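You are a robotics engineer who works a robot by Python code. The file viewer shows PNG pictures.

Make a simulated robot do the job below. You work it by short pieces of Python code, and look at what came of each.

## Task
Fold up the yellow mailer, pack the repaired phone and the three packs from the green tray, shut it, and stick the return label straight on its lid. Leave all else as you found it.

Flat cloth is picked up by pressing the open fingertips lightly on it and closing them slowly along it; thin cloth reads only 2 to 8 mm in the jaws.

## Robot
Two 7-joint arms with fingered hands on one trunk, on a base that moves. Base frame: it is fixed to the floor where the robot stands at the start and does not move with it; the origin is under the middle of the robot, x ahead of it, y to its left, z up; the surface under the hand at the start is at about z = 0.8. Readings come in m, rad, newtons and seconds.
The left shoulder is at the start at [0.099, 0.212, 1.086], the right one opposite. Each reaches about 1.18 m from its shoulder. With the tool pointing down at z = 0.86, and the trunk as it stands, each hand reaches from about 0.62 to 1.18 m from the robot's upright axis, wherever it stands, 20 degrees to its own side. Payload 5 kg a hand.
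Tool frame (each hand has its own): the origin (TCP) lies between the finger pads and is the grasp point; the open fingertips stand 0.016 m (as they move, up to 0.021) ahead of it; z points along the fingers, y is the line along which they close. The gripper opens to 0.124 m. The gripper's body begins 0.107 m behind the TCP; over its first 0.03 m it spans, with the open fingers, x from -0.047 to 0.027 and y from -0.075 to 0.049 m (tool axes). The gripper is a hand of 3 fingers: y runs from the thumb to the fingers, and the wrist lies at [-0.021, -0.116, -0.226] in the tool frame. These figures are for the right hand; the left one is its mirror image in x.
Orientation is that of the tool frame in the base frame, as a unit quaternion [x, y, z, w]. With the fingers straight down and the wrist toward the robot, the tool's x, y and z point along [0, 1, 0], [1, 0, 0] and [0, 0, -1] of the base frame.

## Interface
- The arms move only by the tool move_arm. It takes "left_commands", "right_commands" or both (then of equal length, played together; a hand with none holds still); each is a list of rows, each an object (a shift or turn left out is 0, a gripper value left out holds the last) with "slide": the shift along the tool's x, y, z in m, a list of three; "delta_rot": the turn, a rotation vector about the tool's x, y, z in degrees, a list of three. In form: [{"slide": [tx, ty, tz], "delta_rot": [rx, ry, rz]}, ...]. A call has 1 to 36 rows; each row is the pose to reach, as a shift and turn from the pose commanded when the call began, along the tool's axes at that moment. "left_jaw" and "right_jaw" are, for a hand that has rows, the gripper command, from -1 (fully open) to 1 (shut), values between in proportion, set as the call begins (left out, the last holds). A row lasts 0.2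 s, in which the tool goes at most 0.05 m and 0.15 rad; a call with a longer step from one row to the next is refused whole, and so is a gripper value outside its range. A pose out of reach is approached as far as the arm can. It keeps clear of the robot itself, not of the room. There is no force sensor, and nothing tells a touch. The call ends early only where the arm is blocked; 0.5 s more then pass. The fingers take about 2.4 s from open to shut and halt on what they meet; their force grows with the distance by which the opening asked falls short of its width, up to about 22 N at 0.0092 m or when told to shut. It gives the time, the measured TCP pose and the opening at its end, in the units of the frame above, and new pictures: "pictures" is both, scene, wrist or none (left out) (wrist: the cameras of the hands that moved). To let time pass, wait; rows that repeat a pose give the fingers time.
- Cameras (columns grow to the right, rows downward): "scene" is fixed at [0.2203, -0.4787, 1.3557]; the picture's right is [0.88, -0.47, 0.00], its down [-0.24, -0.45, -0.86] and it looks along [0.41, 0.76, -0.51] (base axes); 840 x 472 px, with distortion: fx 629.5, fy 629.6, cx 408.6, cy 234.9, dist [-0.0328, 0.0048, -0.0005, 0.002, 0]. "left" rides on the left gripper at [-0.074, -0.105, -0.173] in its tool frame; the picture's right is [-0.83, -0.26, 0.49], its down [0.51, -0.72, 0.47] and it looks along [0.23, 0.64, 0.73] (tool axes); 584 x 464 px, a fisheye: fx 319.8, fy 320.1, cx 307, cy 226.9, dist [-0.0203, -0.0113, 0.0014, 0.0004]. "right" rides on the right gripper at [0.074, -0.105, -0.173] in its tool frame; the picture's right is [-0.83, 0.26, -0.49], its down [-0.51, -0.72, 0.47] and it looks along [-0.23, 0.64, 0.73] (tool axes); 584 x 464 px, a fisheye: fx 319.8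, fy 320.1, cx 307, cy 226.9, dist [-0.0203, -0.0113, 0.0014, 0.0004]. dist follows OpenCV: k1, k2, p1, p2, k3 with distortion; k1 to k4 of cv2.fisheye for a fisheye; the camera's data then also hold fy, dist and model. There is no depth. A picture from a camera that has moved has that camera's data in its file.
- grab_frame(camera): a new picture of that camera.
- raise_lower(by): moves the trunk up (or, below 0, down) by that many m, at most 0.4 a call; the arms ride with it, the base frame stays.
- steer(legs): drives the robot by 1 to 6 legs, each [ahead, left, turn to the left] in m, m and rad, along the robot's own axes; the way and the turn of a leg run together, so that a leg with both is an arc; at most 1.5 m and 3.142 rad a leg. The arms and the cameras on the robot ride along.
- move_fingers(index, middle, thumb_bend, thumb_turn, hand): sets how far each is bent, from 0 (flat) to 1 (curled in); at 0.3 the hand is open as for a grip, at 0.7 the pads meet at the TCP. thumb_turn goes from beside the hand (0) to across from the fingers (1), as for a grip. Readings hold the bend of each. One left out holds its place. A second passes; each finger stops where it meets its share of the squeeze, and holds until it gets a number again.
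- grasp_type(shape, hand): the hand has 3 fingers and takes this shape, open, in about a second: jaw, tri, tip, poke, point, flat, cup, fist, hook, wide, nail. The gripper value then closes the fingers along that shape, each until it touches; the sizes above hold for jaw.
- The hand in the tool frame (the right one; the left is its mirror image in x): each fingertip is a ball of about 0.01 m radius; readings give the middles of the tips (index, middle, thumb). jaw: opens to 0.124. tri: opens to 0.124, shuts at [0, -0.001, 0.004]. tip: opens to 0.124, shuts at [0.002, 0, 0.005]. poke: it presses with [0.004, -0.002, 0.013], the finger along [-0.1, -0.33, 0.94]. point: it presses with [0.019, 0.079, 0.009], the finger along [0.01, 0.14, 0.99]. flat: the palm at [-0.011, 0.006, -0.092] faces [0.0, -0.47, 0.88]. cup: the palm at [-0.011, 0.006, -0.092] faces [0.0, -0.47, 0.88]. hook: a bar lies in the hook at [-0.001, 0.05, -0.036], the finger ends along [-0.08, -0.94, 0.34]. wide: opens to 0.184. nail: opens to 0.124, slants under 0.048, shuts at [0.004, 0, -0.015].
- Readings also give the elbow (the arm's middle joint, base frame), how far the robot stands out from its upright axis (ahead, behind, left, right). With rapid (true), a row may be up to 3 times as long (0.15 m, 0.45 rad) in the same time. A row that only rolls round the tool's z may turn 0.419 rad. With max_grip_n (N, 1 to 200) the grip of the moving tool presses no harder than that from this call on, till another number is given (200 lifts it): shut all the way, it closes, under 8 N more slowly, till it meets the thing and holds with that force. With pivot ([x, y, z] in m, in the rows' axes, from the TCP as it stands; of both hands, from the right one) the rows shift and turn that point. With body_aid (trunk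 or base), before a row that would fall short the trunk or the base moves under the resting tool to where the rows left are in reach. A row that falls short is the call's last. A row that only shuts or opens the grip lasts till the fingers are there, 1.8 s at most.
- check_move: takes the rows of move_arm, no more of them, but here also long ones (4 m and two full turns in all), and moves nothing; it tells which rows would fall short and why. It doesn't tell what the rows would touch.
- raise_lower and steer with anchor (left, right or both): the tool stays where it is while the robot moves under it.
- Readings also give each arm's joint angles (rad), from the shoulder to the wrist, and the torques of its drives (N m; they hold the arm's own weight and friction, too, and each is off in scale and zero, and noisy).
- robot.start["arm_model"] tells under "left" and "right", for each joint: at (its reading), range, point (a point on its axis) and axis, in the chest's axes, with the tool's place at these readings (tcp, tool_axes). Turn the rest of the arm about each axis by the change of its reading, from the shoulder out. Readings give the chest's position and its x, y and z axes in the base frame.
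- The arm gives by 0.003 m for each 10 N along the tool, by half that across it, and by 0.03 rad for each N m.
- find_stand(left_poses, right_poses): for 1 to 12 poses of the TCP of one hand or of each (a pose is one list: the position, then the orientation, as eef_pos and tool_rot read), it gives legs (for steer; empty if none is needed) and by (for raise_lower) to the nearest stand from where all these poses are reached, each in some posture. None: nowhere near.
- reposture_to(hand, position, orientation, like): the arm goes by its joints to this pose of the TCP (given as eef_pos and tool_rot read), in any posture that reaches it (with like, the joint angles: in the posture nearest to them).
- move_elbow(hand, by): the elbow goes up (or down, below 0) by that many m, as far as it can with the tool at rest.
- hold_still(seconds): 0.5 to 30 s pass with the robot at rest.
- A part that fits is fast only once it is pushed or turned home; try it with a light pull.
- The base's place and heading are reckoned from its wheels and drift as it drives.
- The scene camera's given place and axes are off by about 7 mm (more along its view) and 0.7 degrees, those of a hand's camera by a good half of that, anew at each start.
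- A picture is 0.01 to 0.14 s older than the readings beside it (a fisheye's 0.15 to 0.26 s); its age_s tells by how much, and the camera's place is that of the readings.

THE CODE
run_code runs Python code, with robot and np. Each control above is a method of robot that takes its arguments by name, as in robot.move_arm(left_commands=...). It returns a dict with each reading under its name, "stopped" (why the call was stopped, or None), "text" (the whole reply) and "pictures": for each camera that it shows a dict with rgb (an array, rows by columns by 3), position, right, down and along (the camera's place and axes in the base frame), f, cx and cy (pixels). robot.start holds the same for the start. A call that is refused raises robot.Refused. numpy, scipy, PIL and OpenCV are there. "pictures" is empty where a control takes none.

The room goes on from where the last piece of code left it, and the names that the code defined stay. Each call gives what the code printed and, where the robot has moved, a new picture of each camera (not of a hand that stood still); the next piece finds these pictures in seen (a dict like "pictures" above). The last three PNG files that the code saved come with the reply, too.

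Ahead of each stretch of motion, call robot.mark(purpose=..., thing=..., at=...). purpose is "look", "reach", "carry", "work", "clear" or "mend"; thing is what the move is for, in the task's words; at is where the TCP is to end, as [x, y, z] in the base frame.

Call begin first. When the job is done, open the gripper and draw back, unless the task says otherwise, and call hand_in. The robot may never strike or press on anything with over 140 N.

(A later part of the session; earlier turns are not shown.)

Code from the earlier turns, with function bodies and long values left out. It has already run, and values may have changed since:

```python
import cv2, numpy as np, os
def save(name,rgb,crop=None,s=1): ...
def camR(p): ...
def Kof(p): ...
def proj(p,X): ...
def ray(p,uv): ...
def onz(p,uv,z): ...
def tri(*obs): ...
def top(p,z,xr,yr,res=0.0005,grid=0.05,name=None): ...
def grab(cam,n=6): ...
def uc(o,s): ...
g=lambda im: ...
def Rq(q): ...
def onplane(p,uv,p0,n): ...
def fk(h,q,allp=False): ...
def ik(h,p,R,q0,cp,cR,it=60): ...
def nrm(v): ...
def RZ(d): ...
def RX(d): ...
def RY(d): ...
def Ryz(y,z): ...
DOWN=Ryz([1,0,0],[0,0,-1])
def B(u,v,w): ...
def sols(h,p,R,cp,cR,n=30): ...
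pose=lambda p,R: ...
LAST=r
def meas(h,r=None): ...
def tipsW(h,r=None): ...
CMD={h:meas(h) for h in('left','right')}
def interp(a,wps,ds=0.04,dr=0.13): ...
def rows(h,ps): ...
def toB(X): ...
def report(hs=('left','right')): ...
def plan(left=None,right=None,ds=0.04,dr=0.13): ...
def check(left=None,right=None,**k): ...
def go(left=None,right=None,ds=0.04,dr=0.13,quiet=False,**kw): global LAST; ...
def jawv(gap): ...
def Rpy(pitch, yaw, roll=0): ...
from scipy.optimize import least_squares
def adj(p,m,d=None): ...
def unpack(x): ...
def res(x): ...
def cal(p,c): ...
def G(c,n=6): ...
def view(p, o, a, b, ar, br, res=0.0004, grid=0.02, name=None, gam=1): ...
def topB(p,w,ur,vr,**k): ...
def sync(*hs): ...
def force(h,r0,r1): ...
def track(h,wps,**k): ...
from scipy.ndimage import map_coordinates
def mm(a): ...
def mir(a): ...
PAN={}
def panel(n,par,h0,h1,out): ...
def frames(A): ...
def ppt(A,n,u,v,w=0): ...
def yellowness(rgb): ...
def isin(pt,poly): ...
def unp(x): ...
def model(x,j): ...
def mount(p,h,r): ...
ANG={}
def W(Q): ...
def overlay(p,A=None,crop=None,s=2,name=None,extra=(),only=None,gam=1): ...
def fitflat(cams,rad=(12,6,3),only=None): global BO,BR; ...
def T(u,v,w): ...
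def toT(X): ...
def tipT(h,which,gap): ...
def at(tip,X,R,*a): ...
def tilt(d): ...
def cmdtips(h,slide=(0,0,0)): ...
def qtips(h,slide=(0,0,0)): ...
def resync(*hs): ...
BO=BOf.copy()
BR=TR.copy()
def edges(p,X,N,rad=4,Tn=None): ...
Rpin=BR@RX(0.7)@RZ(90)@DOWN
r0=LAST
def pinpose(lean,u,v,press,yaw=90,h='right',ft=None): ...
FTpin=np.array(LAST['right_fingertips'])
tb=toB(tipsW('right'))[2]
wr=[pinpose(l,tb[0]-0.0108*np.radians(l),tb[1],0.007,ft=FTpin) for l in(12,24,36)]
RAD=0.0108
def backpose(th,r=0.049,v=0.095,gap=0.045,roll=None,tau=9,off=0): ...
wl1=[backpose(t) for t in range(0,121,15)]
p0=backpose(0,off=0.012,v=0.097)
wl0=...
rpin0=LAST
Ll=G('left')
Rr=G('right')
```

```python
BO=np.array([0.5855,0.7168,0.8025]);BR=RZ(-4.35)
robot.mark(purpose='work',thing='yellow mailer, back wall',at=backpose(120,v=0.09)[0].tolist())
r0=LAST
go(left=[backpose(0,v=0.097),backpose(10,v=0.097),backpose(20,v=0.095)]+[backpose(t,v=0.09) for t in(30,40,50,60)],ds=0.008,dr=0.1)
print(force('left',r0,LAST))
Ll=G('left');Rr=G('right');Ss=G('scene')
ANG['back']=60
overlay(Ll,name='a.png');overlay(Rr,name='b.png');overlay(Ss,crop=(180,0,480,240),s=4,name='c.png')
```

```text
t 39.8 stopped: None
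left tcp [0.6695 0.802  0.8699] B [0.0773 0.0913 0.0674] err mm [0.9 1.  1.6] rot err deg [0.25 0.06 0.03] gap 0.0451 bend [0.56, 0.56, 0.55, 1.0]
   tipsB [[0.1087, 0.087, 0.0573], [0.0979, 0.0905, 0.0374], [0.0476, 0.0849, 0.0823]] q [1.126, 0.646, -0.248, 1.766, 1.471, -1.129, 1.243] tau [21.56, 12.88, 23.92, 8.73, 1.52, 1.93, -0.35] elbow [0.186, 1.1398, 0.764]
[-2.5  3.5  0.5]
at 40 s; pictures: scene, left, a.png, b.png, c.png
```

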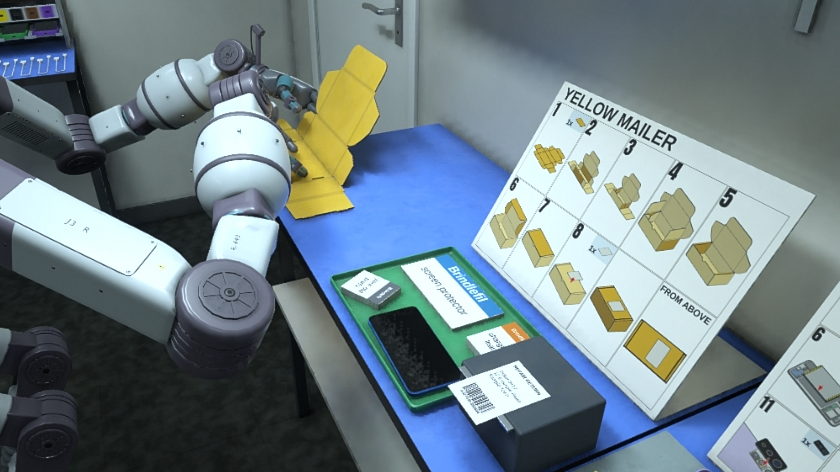

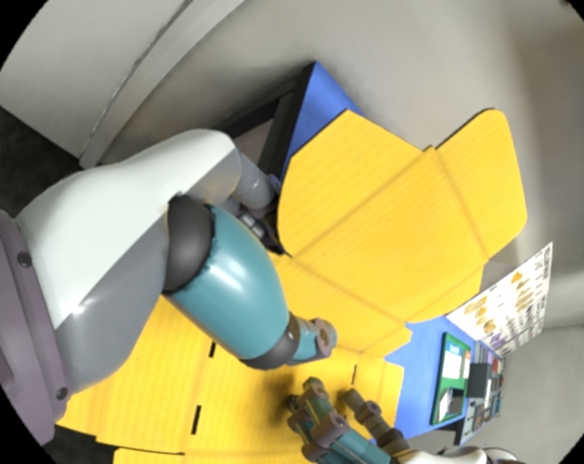

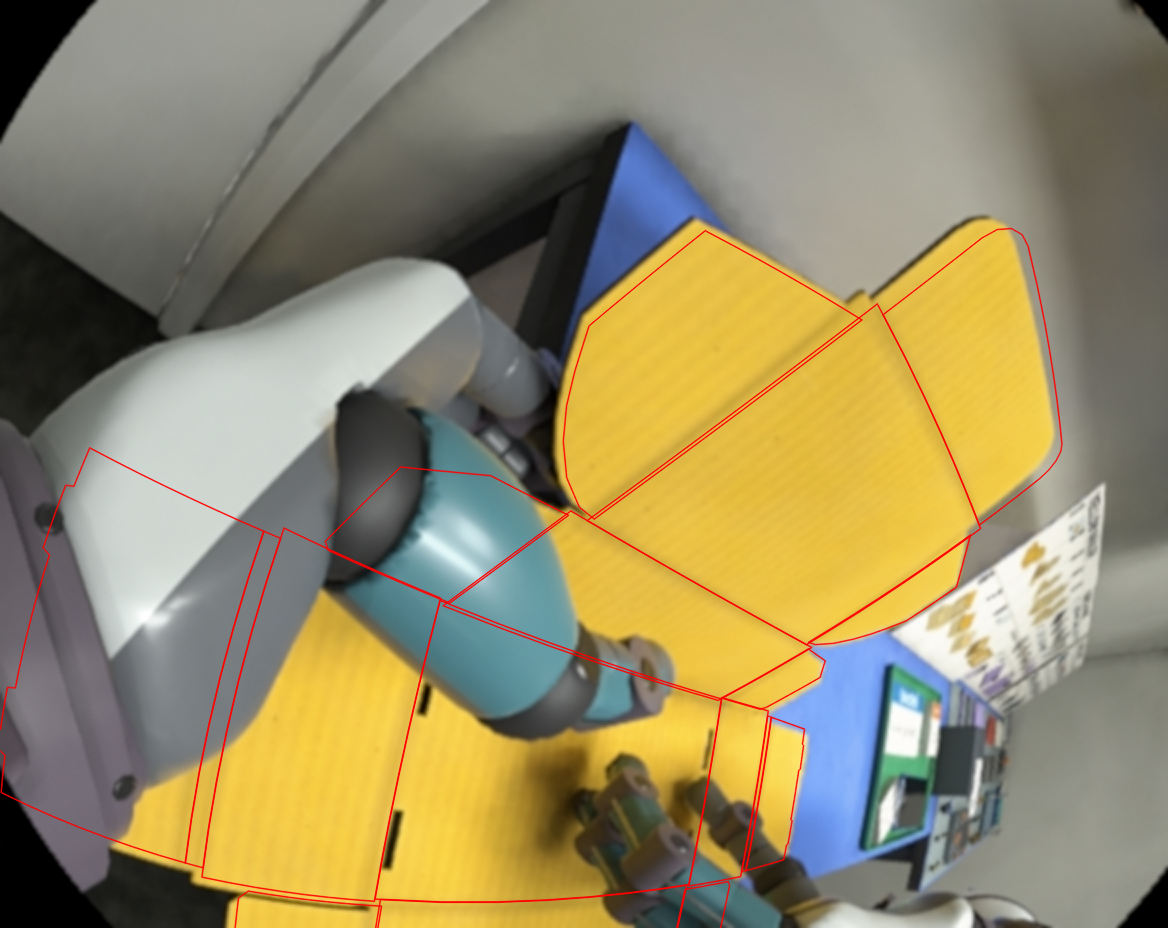

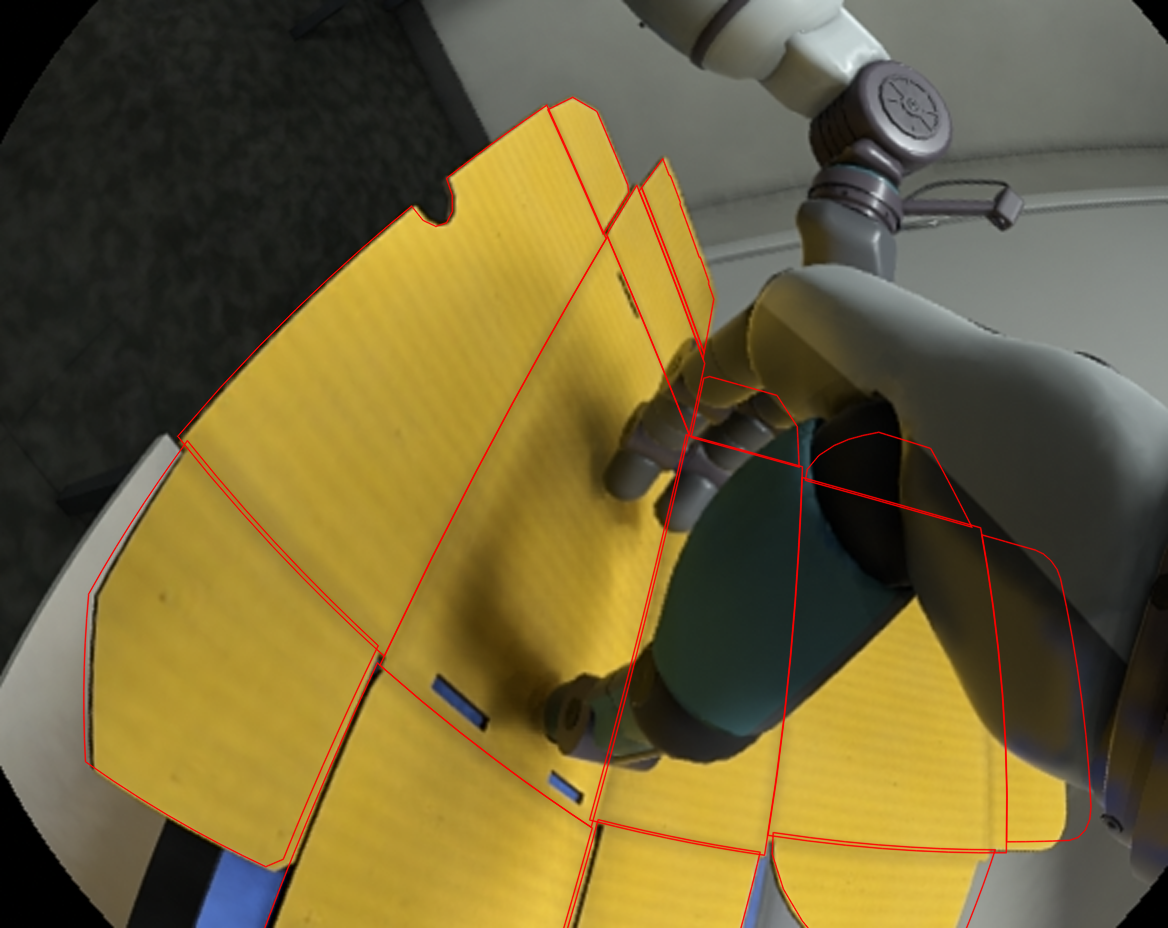

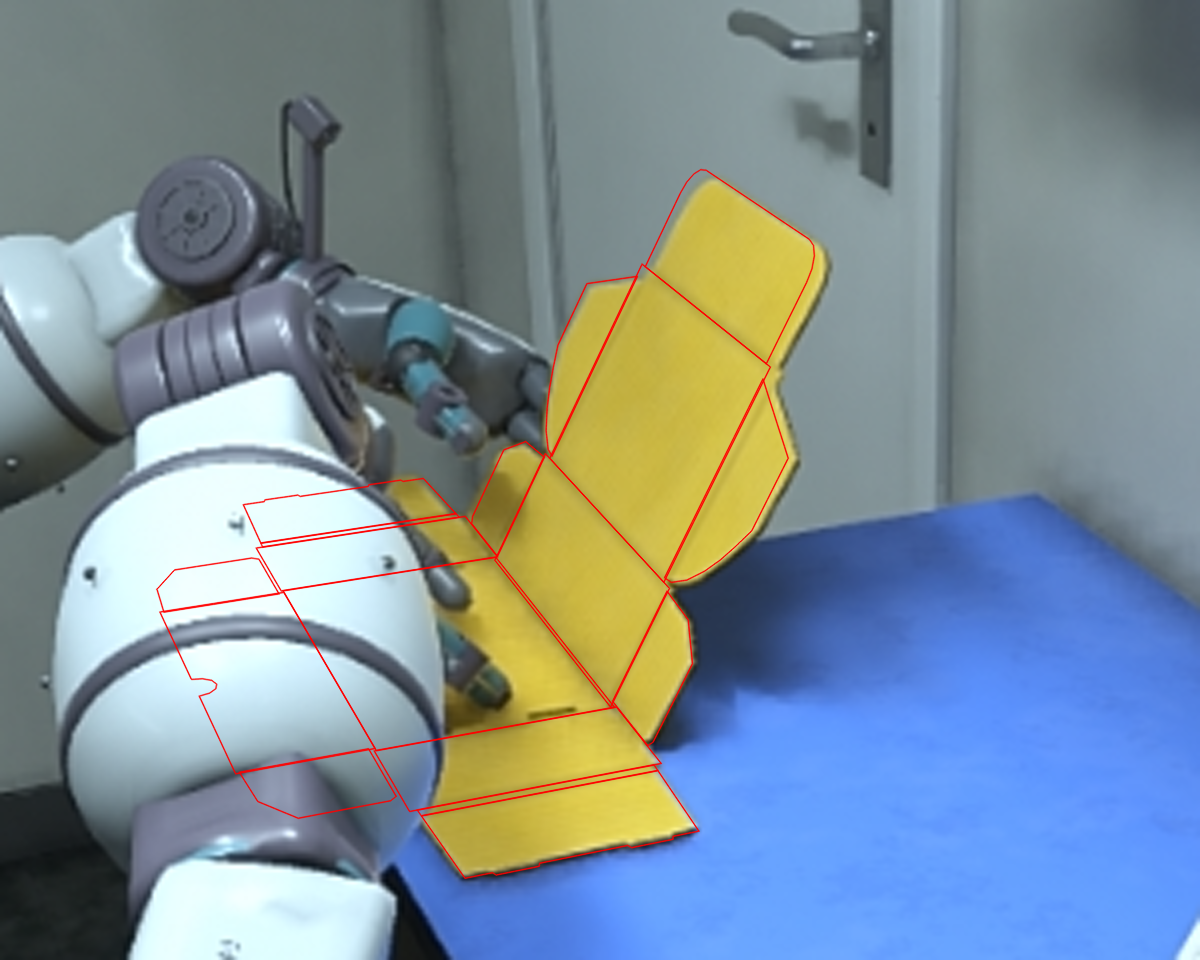

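```python
EA=[]
for n,P_ in PAN.items():
    o=P_['out']
    for a,b in zip(o,np.roll(o,-1,0)):
        L=np.linalg.norm(b-a)
        if L<0.008: continue
        t=(b-a)/L;nn=np.array([t[1],-t[0]])
        if isin((a+b)/2+nn*0.001,o): nn=-nn
        for s in np.arange(0.004,L-0.003,0.004): EA.append((n,np.r_[a+t*s,0],np.r_[nn,0],np.r_[t,0]))
EAn=np.array([e[0] for e in EA]);EAq=np.array([e[1] for e in EA]);EAN=np.array([e[2] for e in EA]);EAt=np.array([e[3] for e in EA])
TH=0.0022
def mpts(A,O,R,cam=None):
    F=frames(A);X=np.zeros_like(EAq);N=X.copy();Tn=X.copy()
    for n,(Rp,t) in F.items():
        k=EAn==n;q=EAq[k].copy()
        if cam is not None:
            c=Rp.T@(R.T@(cam['position']-O)-t)
            if c[2]<0: q[:,2]=-TH
        X[k]=q@Rp.T+t;N[k]=EAN[k]@Rp.T;Tn[k]=EAt[k]@Rp.T
    return O+X@R.T,N@R.T,Tn@R.T
def fit3(cams,keys,pose=False,rad=(8,5,3),only=None,z=False):
    global BO,BR
    keys=list(keys);yaw=np.degrees(np.arctan2(BR[1,0],BR[0,0]))
    def un(x):
        A=dict(ANG);A.update({k:ANG.get(k,0)+x[i] for i,k in enumerate(keys)})
        return (A,BO+np.r_[x[-4:-2],x[-2]*z]/1000*pose,RZ(x[-1]*pose)@BR)
    x=np.zeros(len(keys)+4)
    for r_ in rad:
        E=[]
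        for p in cams:
            X,N,Tn=mpts(*un(x),p);Ej=[e for e in edges(p,X,N,r_,Tn) if only is None or EAn[e[0]] in only]
            E.append((np.array([e[0] for e in Ej],int),np.array([e[1] for e in Ej]).reshape(-1,2),np.array([e[2] for e in Ej]).reshape(-1,2)))
        f=lambda x:np.concatenate([((proj(p,mpts(*un(x),p)[0][i])-uv)*n).sum(1) for p,(i,uv,n) in zip(cams,E) if len(i)]+[x/20])
        x=least_squares(f,x,loss='cauchy',f_scale=1.0 if r_<6 else 2.5).x
    res_=np.median(np.abs(f(x)));A,BO_,BR_=un(x);ANG.update(A);BO,BR=BO_,BR_
    cnt={k:int(sum((EAn[i]==k).sum() for i,_,_ in E)) for k in keys}
    print('fit',{k:round(float(ANG[k]),1) for k in keys},'n',cnt,'BO',BO,'yaw %.2f'%np.degrees(np.arctan2(BR[1,0],BR[0,0])),'res %.2f'%res_)
fit3([Ss,Ll,Rr],['back','lid','tuck','wingL','wingR'],pose=True)
r0=LAST
go(left=[backpose(t,v=0.09) for t in(70,80,90,100,110,120)],ds=0.008,dr=0.1)
print(force('left',r0,LAST))
Ll=G('left');Rr=G('right');Ss=G('scene')
ANG['back']=120;ANG['lid']=1
fit3([Ss,Ll],['back','lid','tuck'],pose=True)
overlay(Ll,name='a.png');overlay(Ss,crop=(180,0,480,240),s=4,name='c.png')
```

```text
fit {'back': 62.9, 'lid': -7.6, 'tuck': 4.7, 'wingL': -1.7, 'wingR': 0.5} n {'back': 1, 'lid': 13, 'tuck': 78, 'wingL': 55, 'wingR': 59} BO [0.5861 0.7177 0.8025] yaw -4.17 res 0.63
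t 42.7 stopped: None
left tcp [0.6094 0.8089 0.8666] B [0.0166 0.0927 0.0641] err mm [ 1.9 -0.1  1.3] rot err deg [ 0.02 -0.11  0.29] gap 0.0459 bend [0.57, 0.54, 0.55, 1.0]
   tipsB [[0.0477, 0.087, 0.0735], [0.0511, 0.0911, 0.0485], [-0.0169, 0.089, 0.061]] q [0.883, 0.559, -0.052, 1.869, 1.66, -0.941, 0.572] tau [16.49, 13.71, 18.01, 7.98, 1.14, 0.0, -0.25] elbow [0.1101, 1.1129, 0.6996]
[-4.5 -3.  -6.6]
fit {'back': 127.6, 'lid': -91.6, 'tuck': 4.7} n {'back': 27, 'lid': 13, 'tuck': 0} BO [0.5732 0.7208 0.8025] yaw -0.53 res 0.38
at 43 s; pictures: scene, left, a.png, c.png
```

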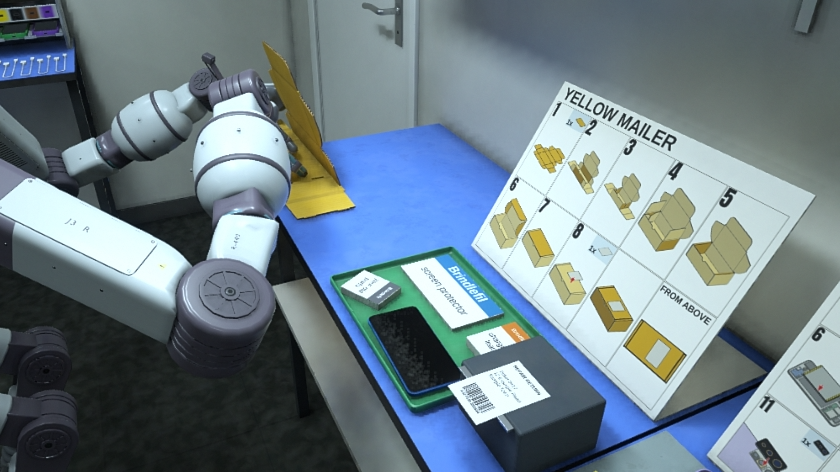

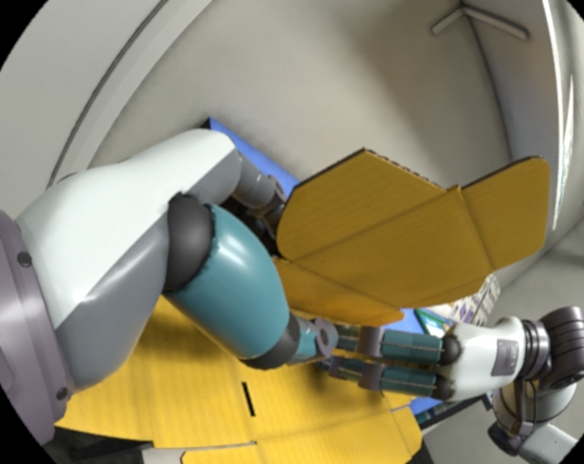

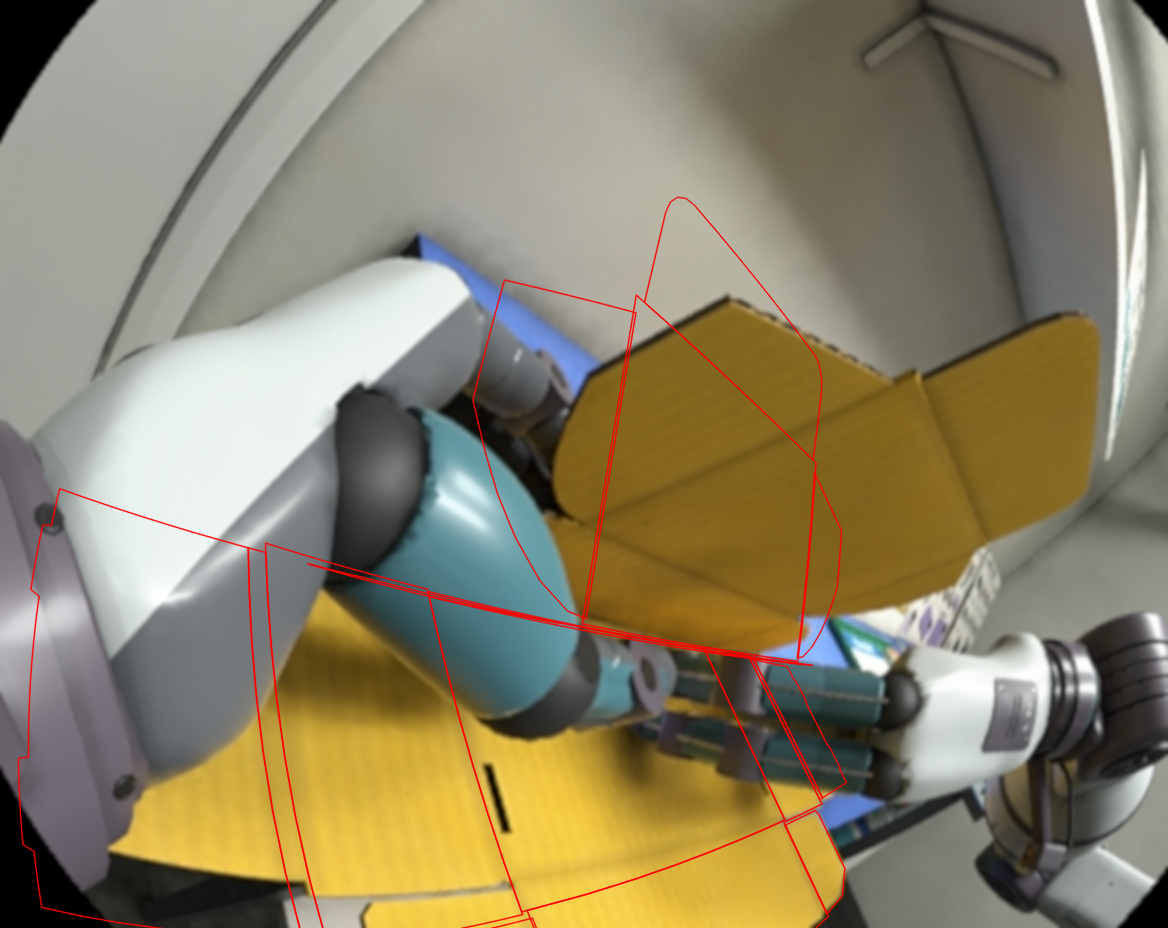

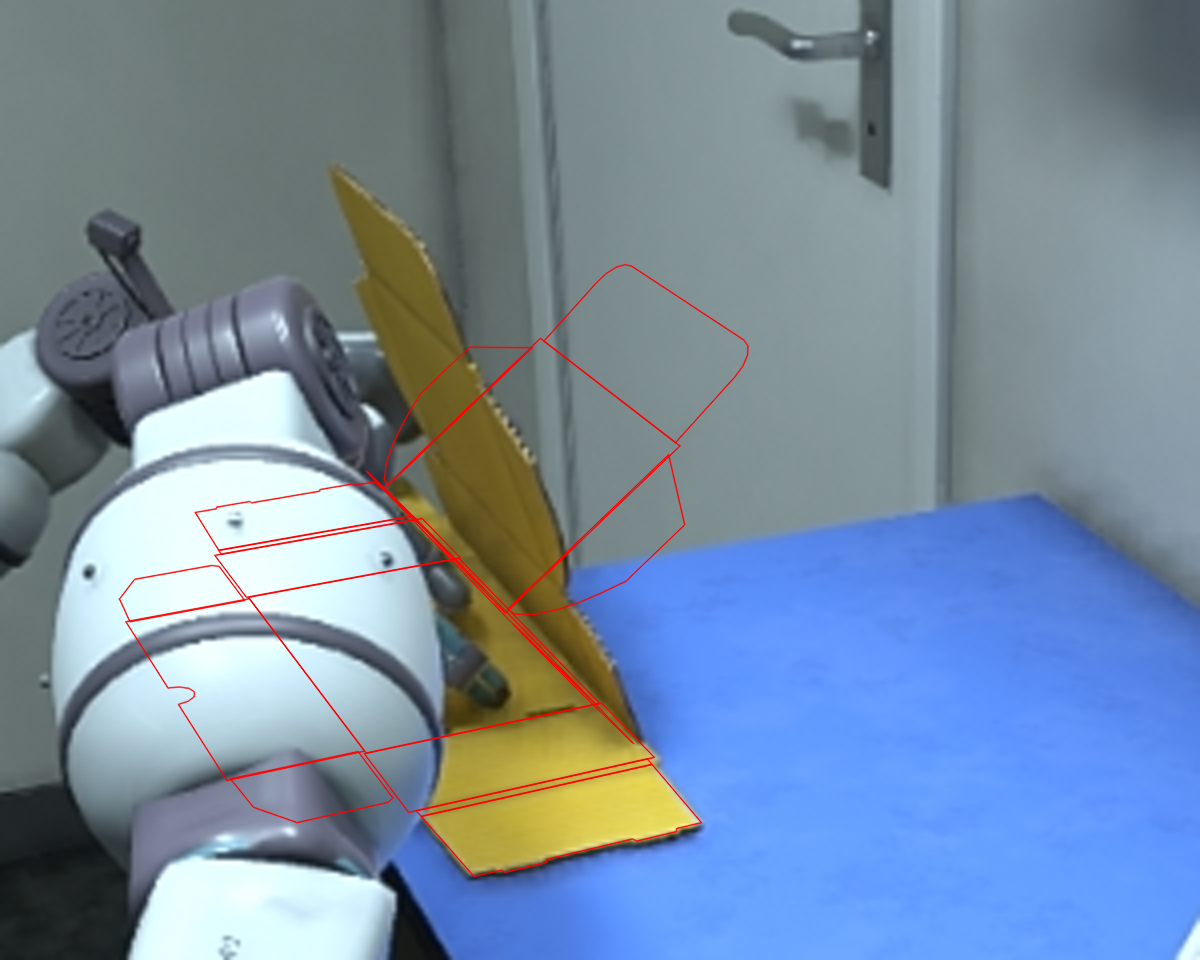

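```python
def edges(p,X,N,rad=4,Tn=None):
    a=proj(p,X);b=proj(p,X+N*0.001)
    Tn=np.cross([0,0,1],N) if Tn is None else Tn
    tt=proj(p,X+Tn*0.001)-a;tt/=np.linalg.norm(tt,axis=1)[:,None]+1e-9
    n=np.c_[tt[:,1],-tt[:,0]];n*=np.sign(((b-a)*n).sum(1))[:,None]
    if 'Yn' not in p: p['Yn']=yellowness(p['rgb']);p['Sn']=p['Yn']/(p['rgb'].max(2)+15.)
    s=np.arange(-rad-2,rad+2.01,0.25);out=[];H,W_=p['Yn'].shape
    q=a[:,None]+s[None,:,None]*n[:,None]
    YN=map_coordinates(p['Yn'],[q[...,1],q[...,0]],order=1);SN=map_coordinates(p['Sn'],[q[...,1],q[...,0]],order=1)
    for i in range(len(X)):
        if not(8<a[i,0]<W_-8 and 8<a[i,1]<H-8): continue
        if SN[i,0]<0.42 or SN[i,-1]>0.17: continue
        yn=np.maximum(YN[i],0);g=-np.gradient(yn);k=np.argmax(g)
        if k<6 or k>len(s)-7: continue
        w=np.clip(g[k-5:k+6],0,None)
        if w.sum()<20: continue
        out.append((i,a[i]+n[i]*(s[k-5:k+6]@w/w.sum()),n[i]))
    return out
def fitpts(obs,keys,pose=False,z=False,prior=20):
    global BO,BR
    keys=list(keys)
    def un(x):
        A=dict(ANG);A.update({k:ANG.get(k,0)+x[i] for i,k in enumerate(keys)})
        return (A,BO+np.r_[x[-4:-2],x[-2]*z]/1000*pose,RZ(x[-1]*pose)@BR)
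    def f(x):
        A,O,R=un(x);F=frames(A)
        return np.concatenate([proj(p,O+R@(F[n][0]@np.array([u/1000,v/1000,0])+F[n][1]))[0]-uv for p,n,u,v,uv in obs]+[x/prior])
    x=least_squares(f,np.zeros(len(keys)+4),loss='soft_l1').x;e=f(x)[:2*len(obs)].reshape(-1,2)
    A,BO_,BR_=un(x);ANG.update(A);BO,BR=BO_,BR_
    print('fit',{k:round(float(ANG[k]),1) for k in keys},'BO',BO,'yaw %.2f'%np.degrees(np.arctan2(BR[1,0],BR[0,0])),'err',np.linalg.norm(e,axis=1).round(1))
BO=np.array([0.5855,0.7168,0.8025]);BR=RZ(-4.35);ANG.clear();ANG['back']=115
s4=uc((180,0),4);x2=uc((0,0),2)
fitpts([(Ss,'lid',250,97.5,s4(357,283)),(Ss,'inR',-55.7,-249.8,s4(470,876)),(Ss,'inR',55.7,-249.8,s4(700,823)),(Ll,'lid',250,97.5,x2(918,374)),(Ll,'wingL',221,156.5,x2(730,302)),(Ll,'wingL',182,156.5,x2(590,379)),(Ll,'lid',250,-92,x2(990,541)),(Ll,'base',-63,107,x2(512,884)),(Ll,'lid',132,98,x2(580,522))],['back','lid'],pose=True)
fit3([Ss,Ll,Rr],['back','lid','tuck'],pose=True,rad=(4,3))
overlay(Ll,name='a.png');overlay(Ss,crop=(180,0,480,240),s=4,name='c.png');overlay(Rr,name='b.png')
```

```text
fit {'back': 105.4, 'lid': 1.2} BO [0.5803 0.7193 0.8025] yaw -2.67 err [5.1 0.4 0.8 0.1 0.6 2.3 2.2 0.4 0.8]
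fit {'back': 105.9, 'lid': 0.0, 'tuck': 0.4} n {'back': 26, 'lid': 43, 'tuck': 112} BO [0.5802 0.7185 0.8025] yaw -3.00 res 0.66
at 43 s; pictures: a.png, c.png, b.png
```

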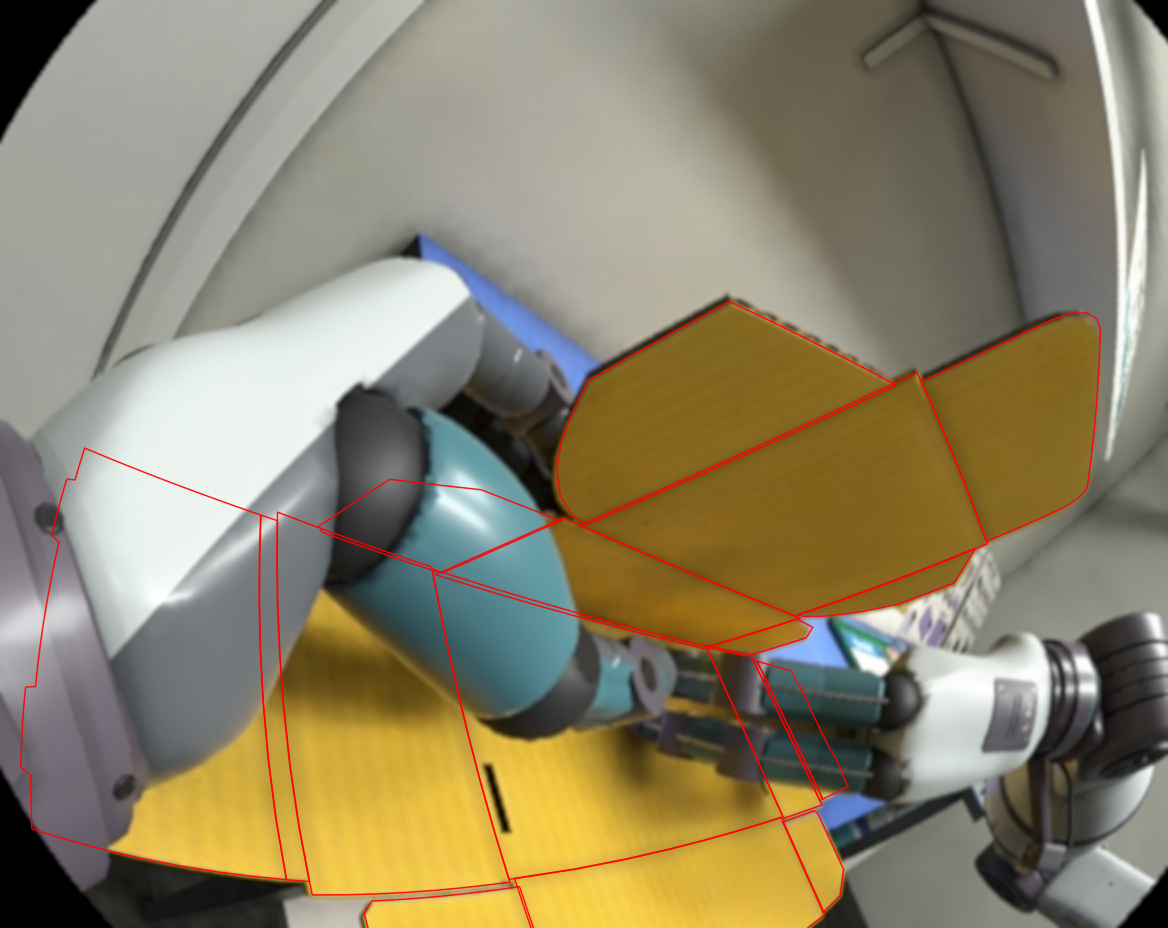

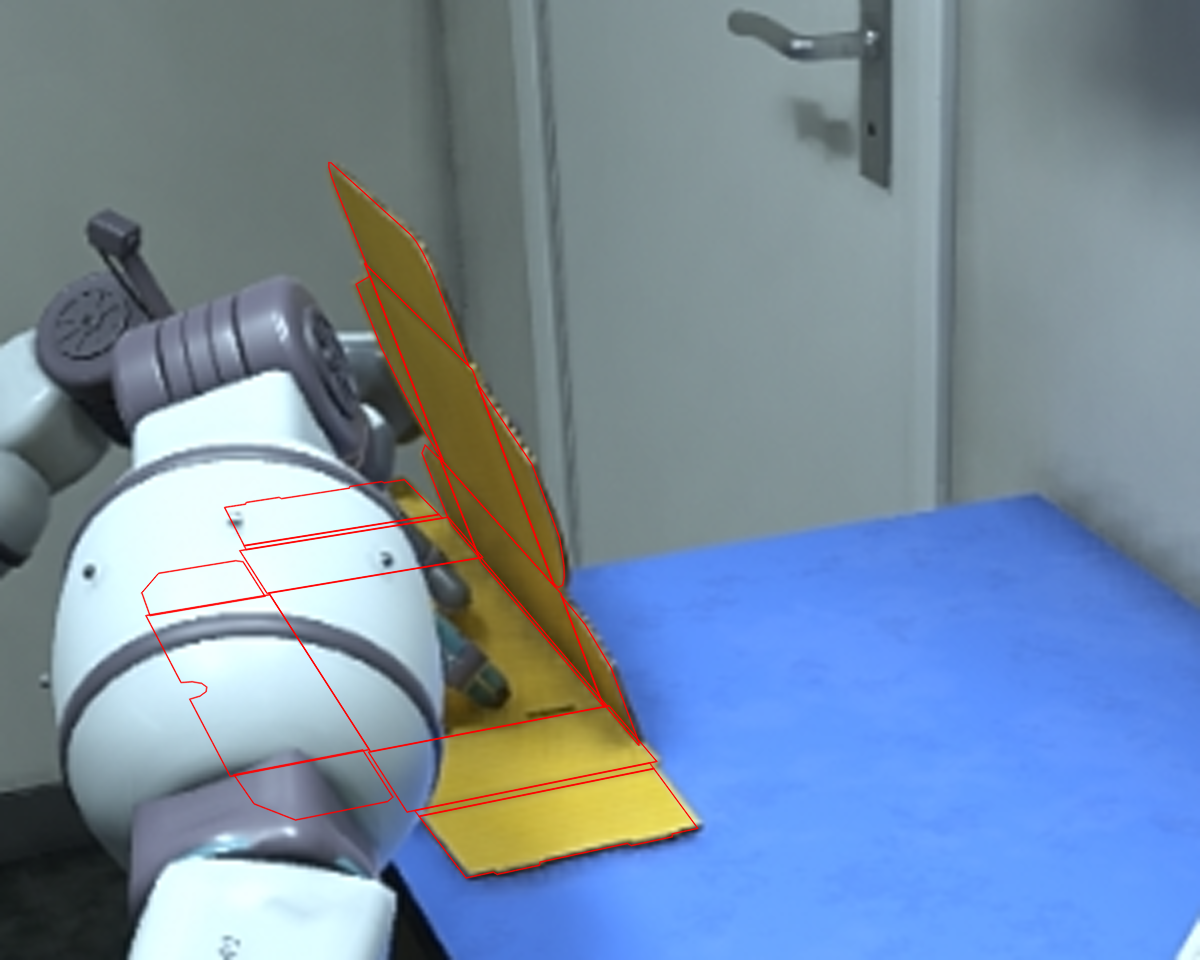

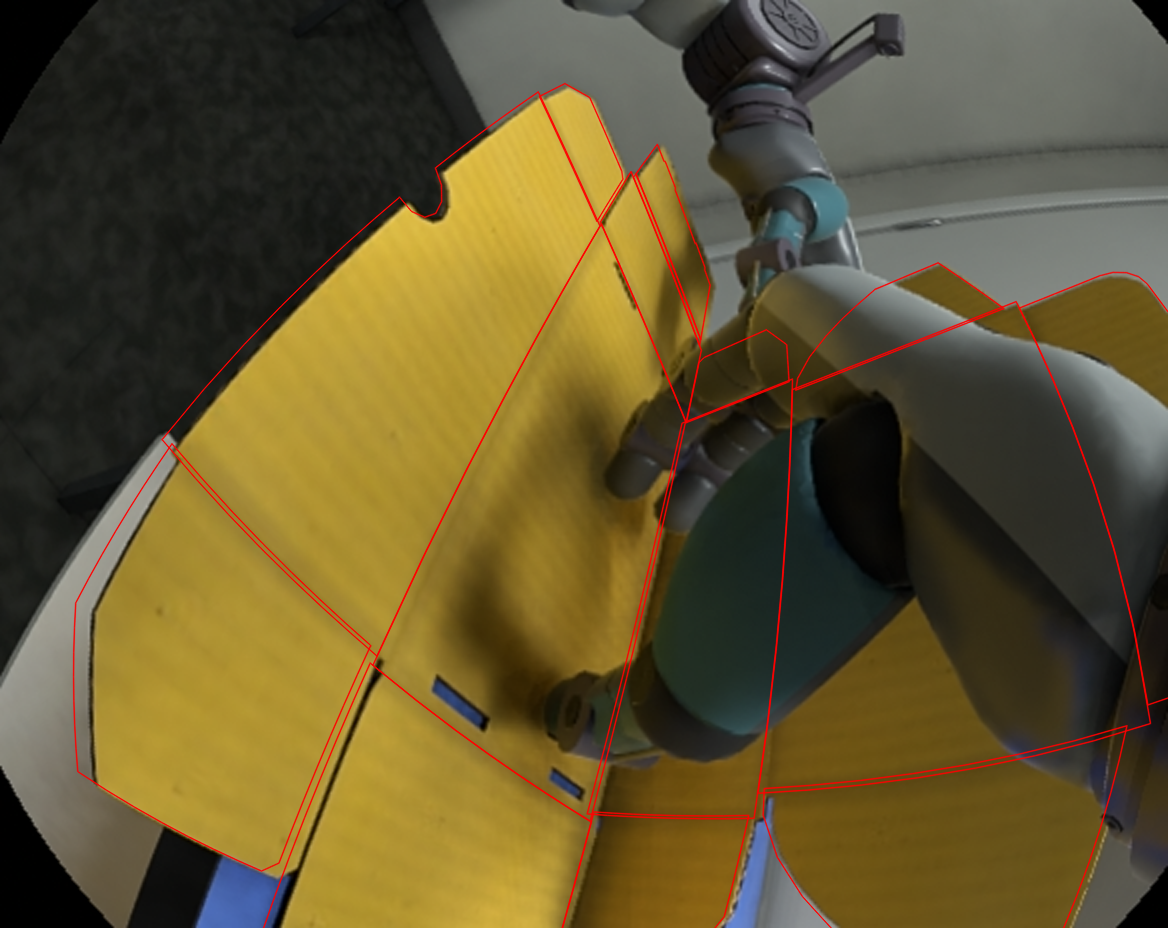

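```python
r0=LAST
go(left=[backpose(t,v=0.09,roll=88) for t in(95,85,75)],ds=0.008,dr=0.1)
print(force('left',r0,LAST))
Ll=G('left');Rr=G('right');Ss=G('scene')
def scan(cams,key,rng_,rad=2):
    sc_=[]
    for a in rng_:
        A=dict(ANG);A[key]=a;n=0
        for p in cams: X,N,Tn=mpts(A,BO,BR,p);n+=len(edges(p,X,N,rad,Tn))
        sc_.append(n)
    ANG[key]=float(list(rng_)[int(np.argmax(sc_))]);print(key,ANG[key],sc_)
scan([Ss,Ll],'back',range(70,108,2))
fit3([Ss,Ll,Rr],['back','lid','tuck'],pose=True,rad=(4,3))
overlay(Ll,name='a.png',extra=tipsW('left'));overlay(Ss,crop=(180,0,480,240),s=4,name='c.png')
```

```text
t 44.5 stopped: None
left tcp [0.6399 0.8078 0.8652] B [0.055  0.0923 0.0627] err mm [ 0.8 -0.   1.7] rot err deg [-0.05 -0.33  0.12] gap 0.045 bend [0.55, 0.57, 0.55, 1.0]
   tipsB [[0.0887, 0.0858, 0.07], [0.0841, 0.0892, 0.047], [0.0213, 0.0884, 0.0618]] q [0.946, 0.56, -0.098, 1.813, 1.609, -0.937, 0.656] tau [17.62, 14.42, 18.48, 9.52, 0.94, 1.02, -0.18] elbow [0.1354, 1.1103, 0.7104]
[ 2.7 -0.3  1.7]
back 78.0 [160, 186, 195, 288, 419, 308, 193, 177, 179, 154, 121, 124, 121, 126, 130, 131, 131, 131, 130]
fit {'back': 81.1, 'lid': -3.2, 'tuck': 0.5} n {'back': 1, 'lid': 18, 'tuck': 112} BO [0.583  0.7194 0.8025] yaw -3.00 res 0.47
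at 44 s; pictures: scene, left, a.png, c.png
```

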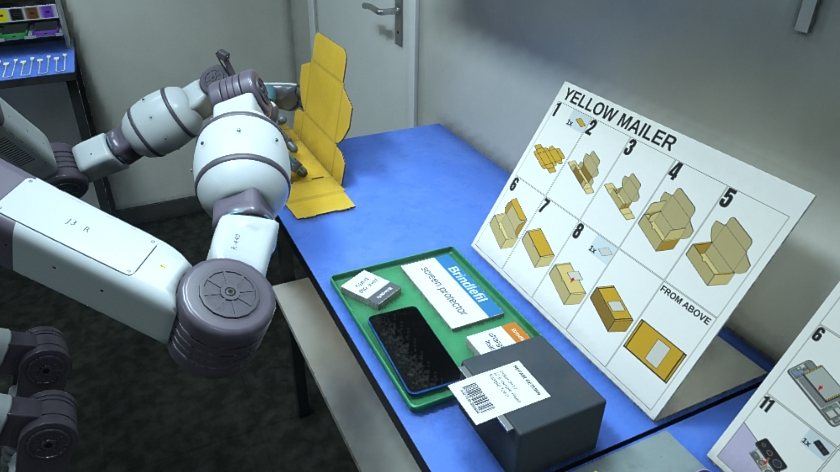

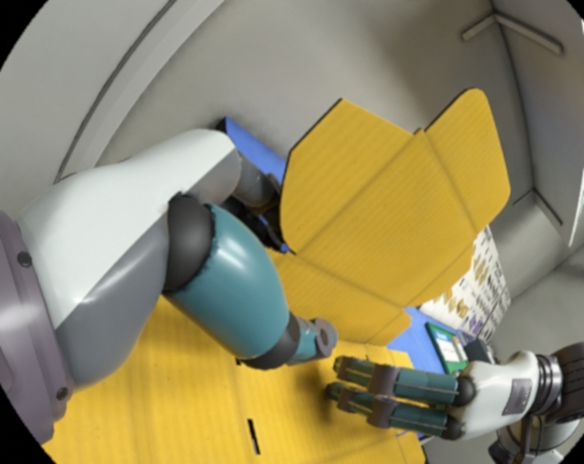

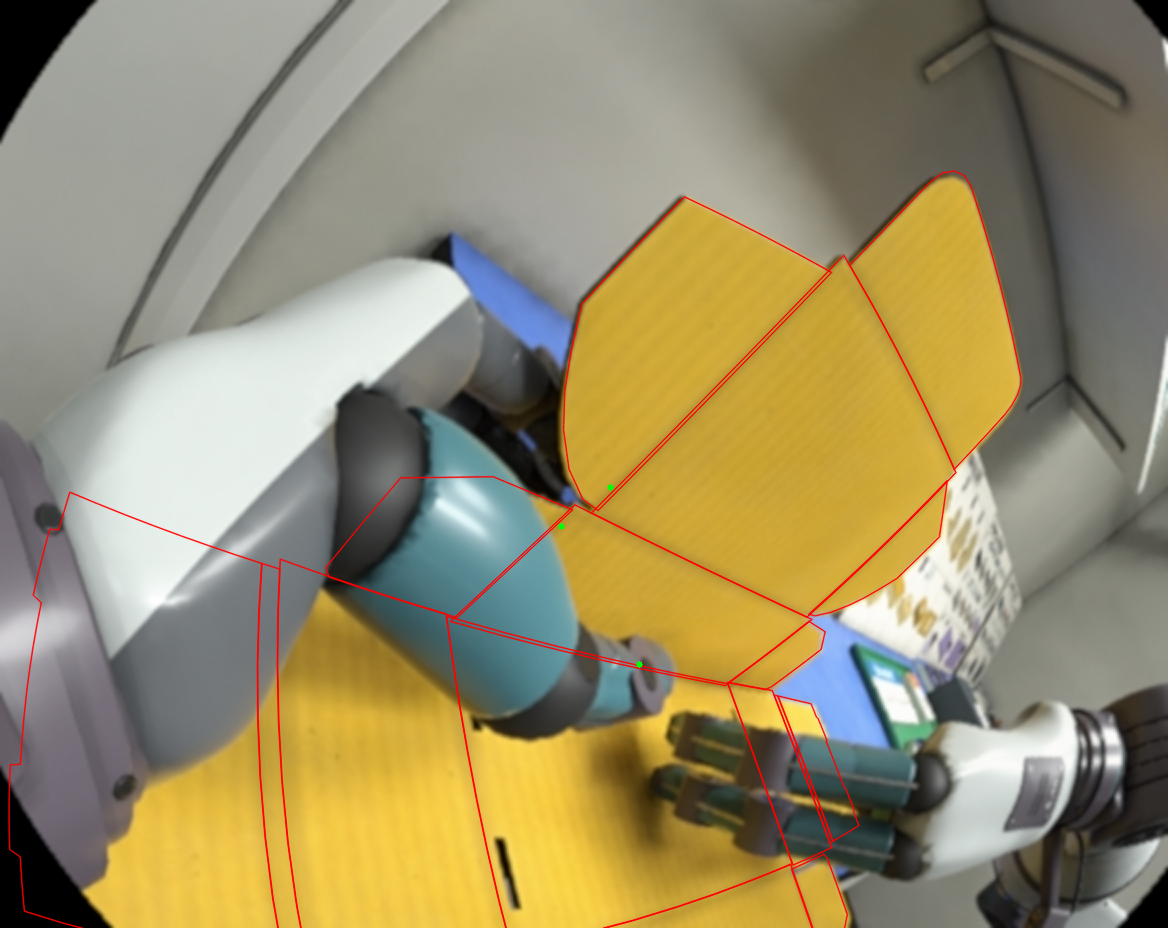

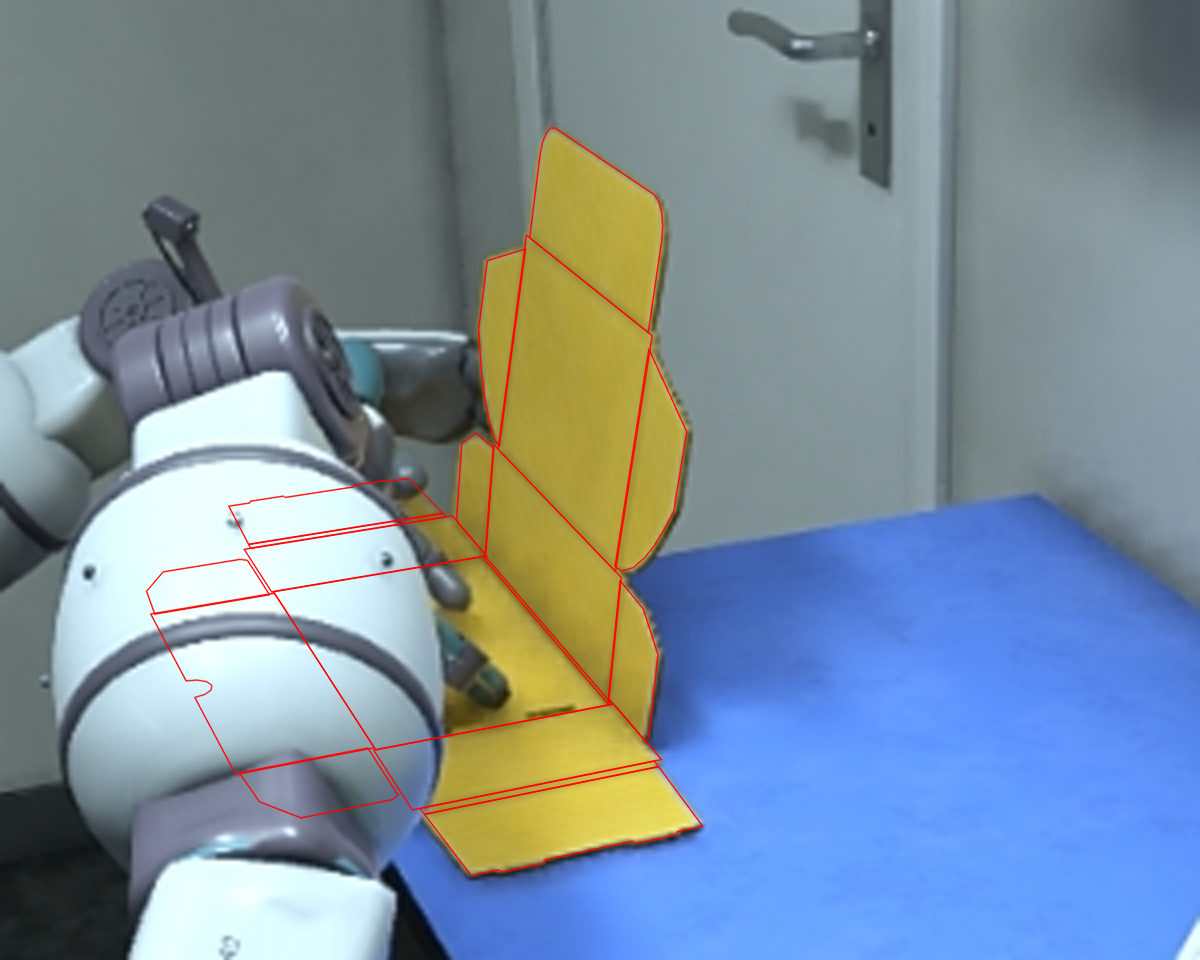

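```python
r0=LAST
go(left=[backpose(t,v=0.09,roll=t+8) for t in(65,55)],ds=0.008,dr=0.1)
Ll=G('left');Rr=G('right');Ss=G('scene')
scan([Ss,Ll],'back',range(50,86,2))
fit3([Ss,Ll,Rr],['back','lid','tuck'],pose=True,rad=(4,3))
overlay(Ss,crop=(180,0,480,240),s=4,name='c.png')
def dist(X,n): R,t=frames(ANG)[n];return ((toB(X)-t)@R*1000).round(1)
print(dist(tipsW('left'),'back'))
```

```text
t 46.2 stopped: None
left tcp [0.6646 0.8064 0.8642] B [0.0769 0.0912 0.0617] err mm [-1.1  0.8  0.1] rot err deg [-0.09 -0.04 -0.22] gap 0.046 bend [0.56, 0.56, 0.55, 1.0]
   tipsB [[0.1091, 0.0884, 0.0537], [0.0987, 0.09, 0.0324], [0.0463, 0.0852, 0.075]] q [1.086, 0.648, -0.225, 1.785, 1.47, -1.082, 1.196] tau [20.42, 14.65, 23.2, 6.21, 0.66, 1.67, -0.31] elbow [0.1756, 1.1438, 0.7529]
back 60.0 [184, 199, 212, 246, 325, 418, 294, 216, 201, 205, 195, 160, 146, 141, 137, 134, 132, 130]
fit {'back': 59.3, 'lid': -2.6, 'tuck': -1.0} n {'back': 1, 'lid': 15, 'tuck': 123} BO [0.5826 0.7199 0.8025] yaw -2.99 res 0.51
[[133.1  88.  -14.5]
 [109.5  89.5 -16.4]
 [119.5  84.7  50.4]]
at 46 s; pictures: scene, left, c.png
```

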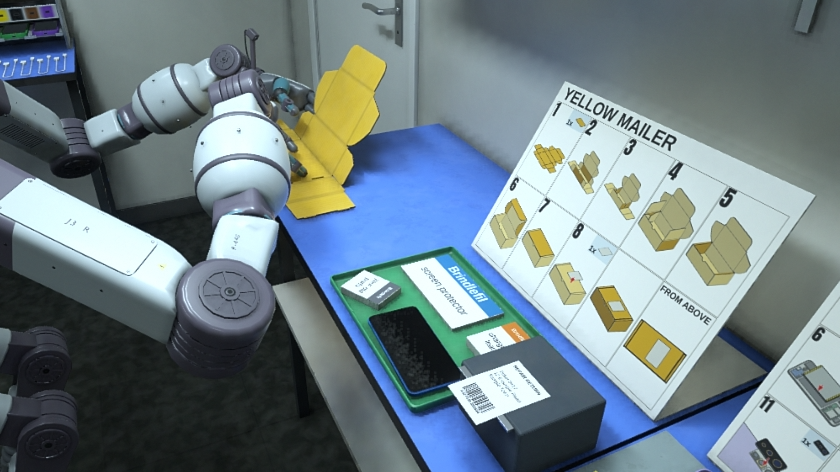

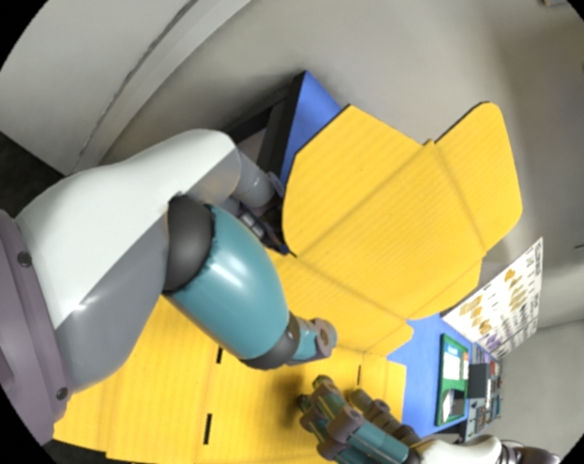

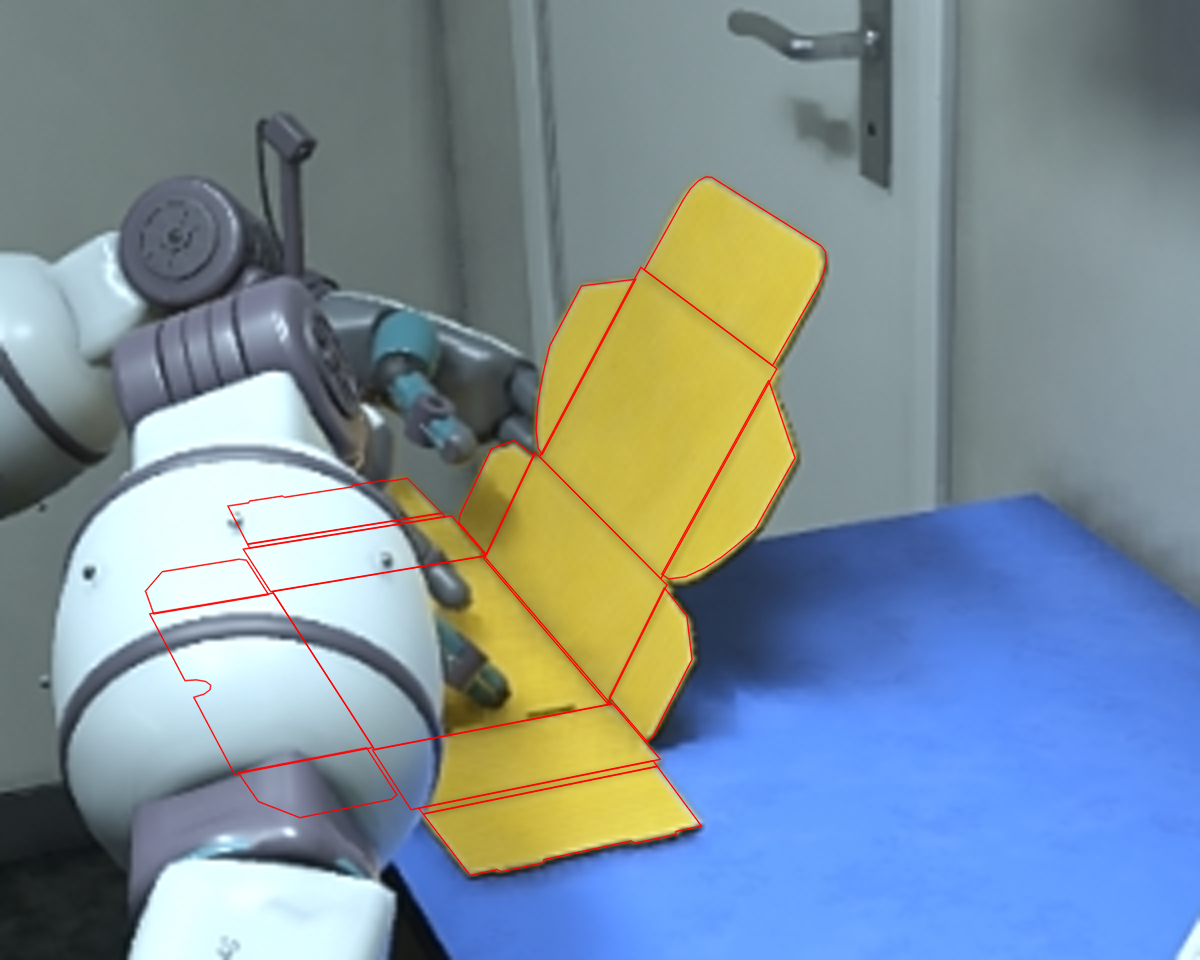

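```python
go(left=[backpose(t,v=0.094,roll=t+4) for t in(45,35,27)],ds=0.008,dr=0.1)
Ll=G('left');Rr=G('right');Ss=G('scene')
scan([Ss,Ll],'back',range(24,64,2))
fit3([Ss,Ll,Rr],['back','lid','tuck'],pose=True,rad=(4,3))
overlay(Ss,crop=(180,0,480,240),s=4,name='c.png')
print(dist(tipsW('left'),'back'))
```

```text
t 48.3 stopped: None
left tcp [0.6952 0.8087 0.8497] B [0.1078 0.0946 0.0472] err mm [0.1 1.2 0.5] rot err deg [-0.06 -0.22 -0.11] gap 0.0455 bend [0.56, 0.56, 0.55, 1.0]
   tipsB [[0.1322, 0.0934, 0.0245], [0.1111, 0.0946, 0.0108], [0.0893, 0.0864, 0.0743]] q [1.293, 0.651, -0.372, 1.627, 1.47, -1.384, 1.663] tau [23.37, 13.23, 23.77, 6.77, 0.65, 1.37, -0.29] elbow [0.2385, 1.1389, 0.8025]
back 46.0 [179, 186, 194, 199, 197, 187, 186, 204, 237, 276, 334, 465, 335, 258, 254, 212, 202, 202, 196, 185]
fit {'back': 45.4, 'lid': -1.5, 'tuck': -2.2} n {'back': 1, 'lid': 13, 'tuck': 136} BO [0.5825 0.7196 0.8025] yaw -2.98 res 0.38
[[129.4  93.6 -33.6]
 [104.9  94.9 -28.2]
 [134.8  86.6  32. ]]
at 48 s; pictures: scene, left, c.png
```

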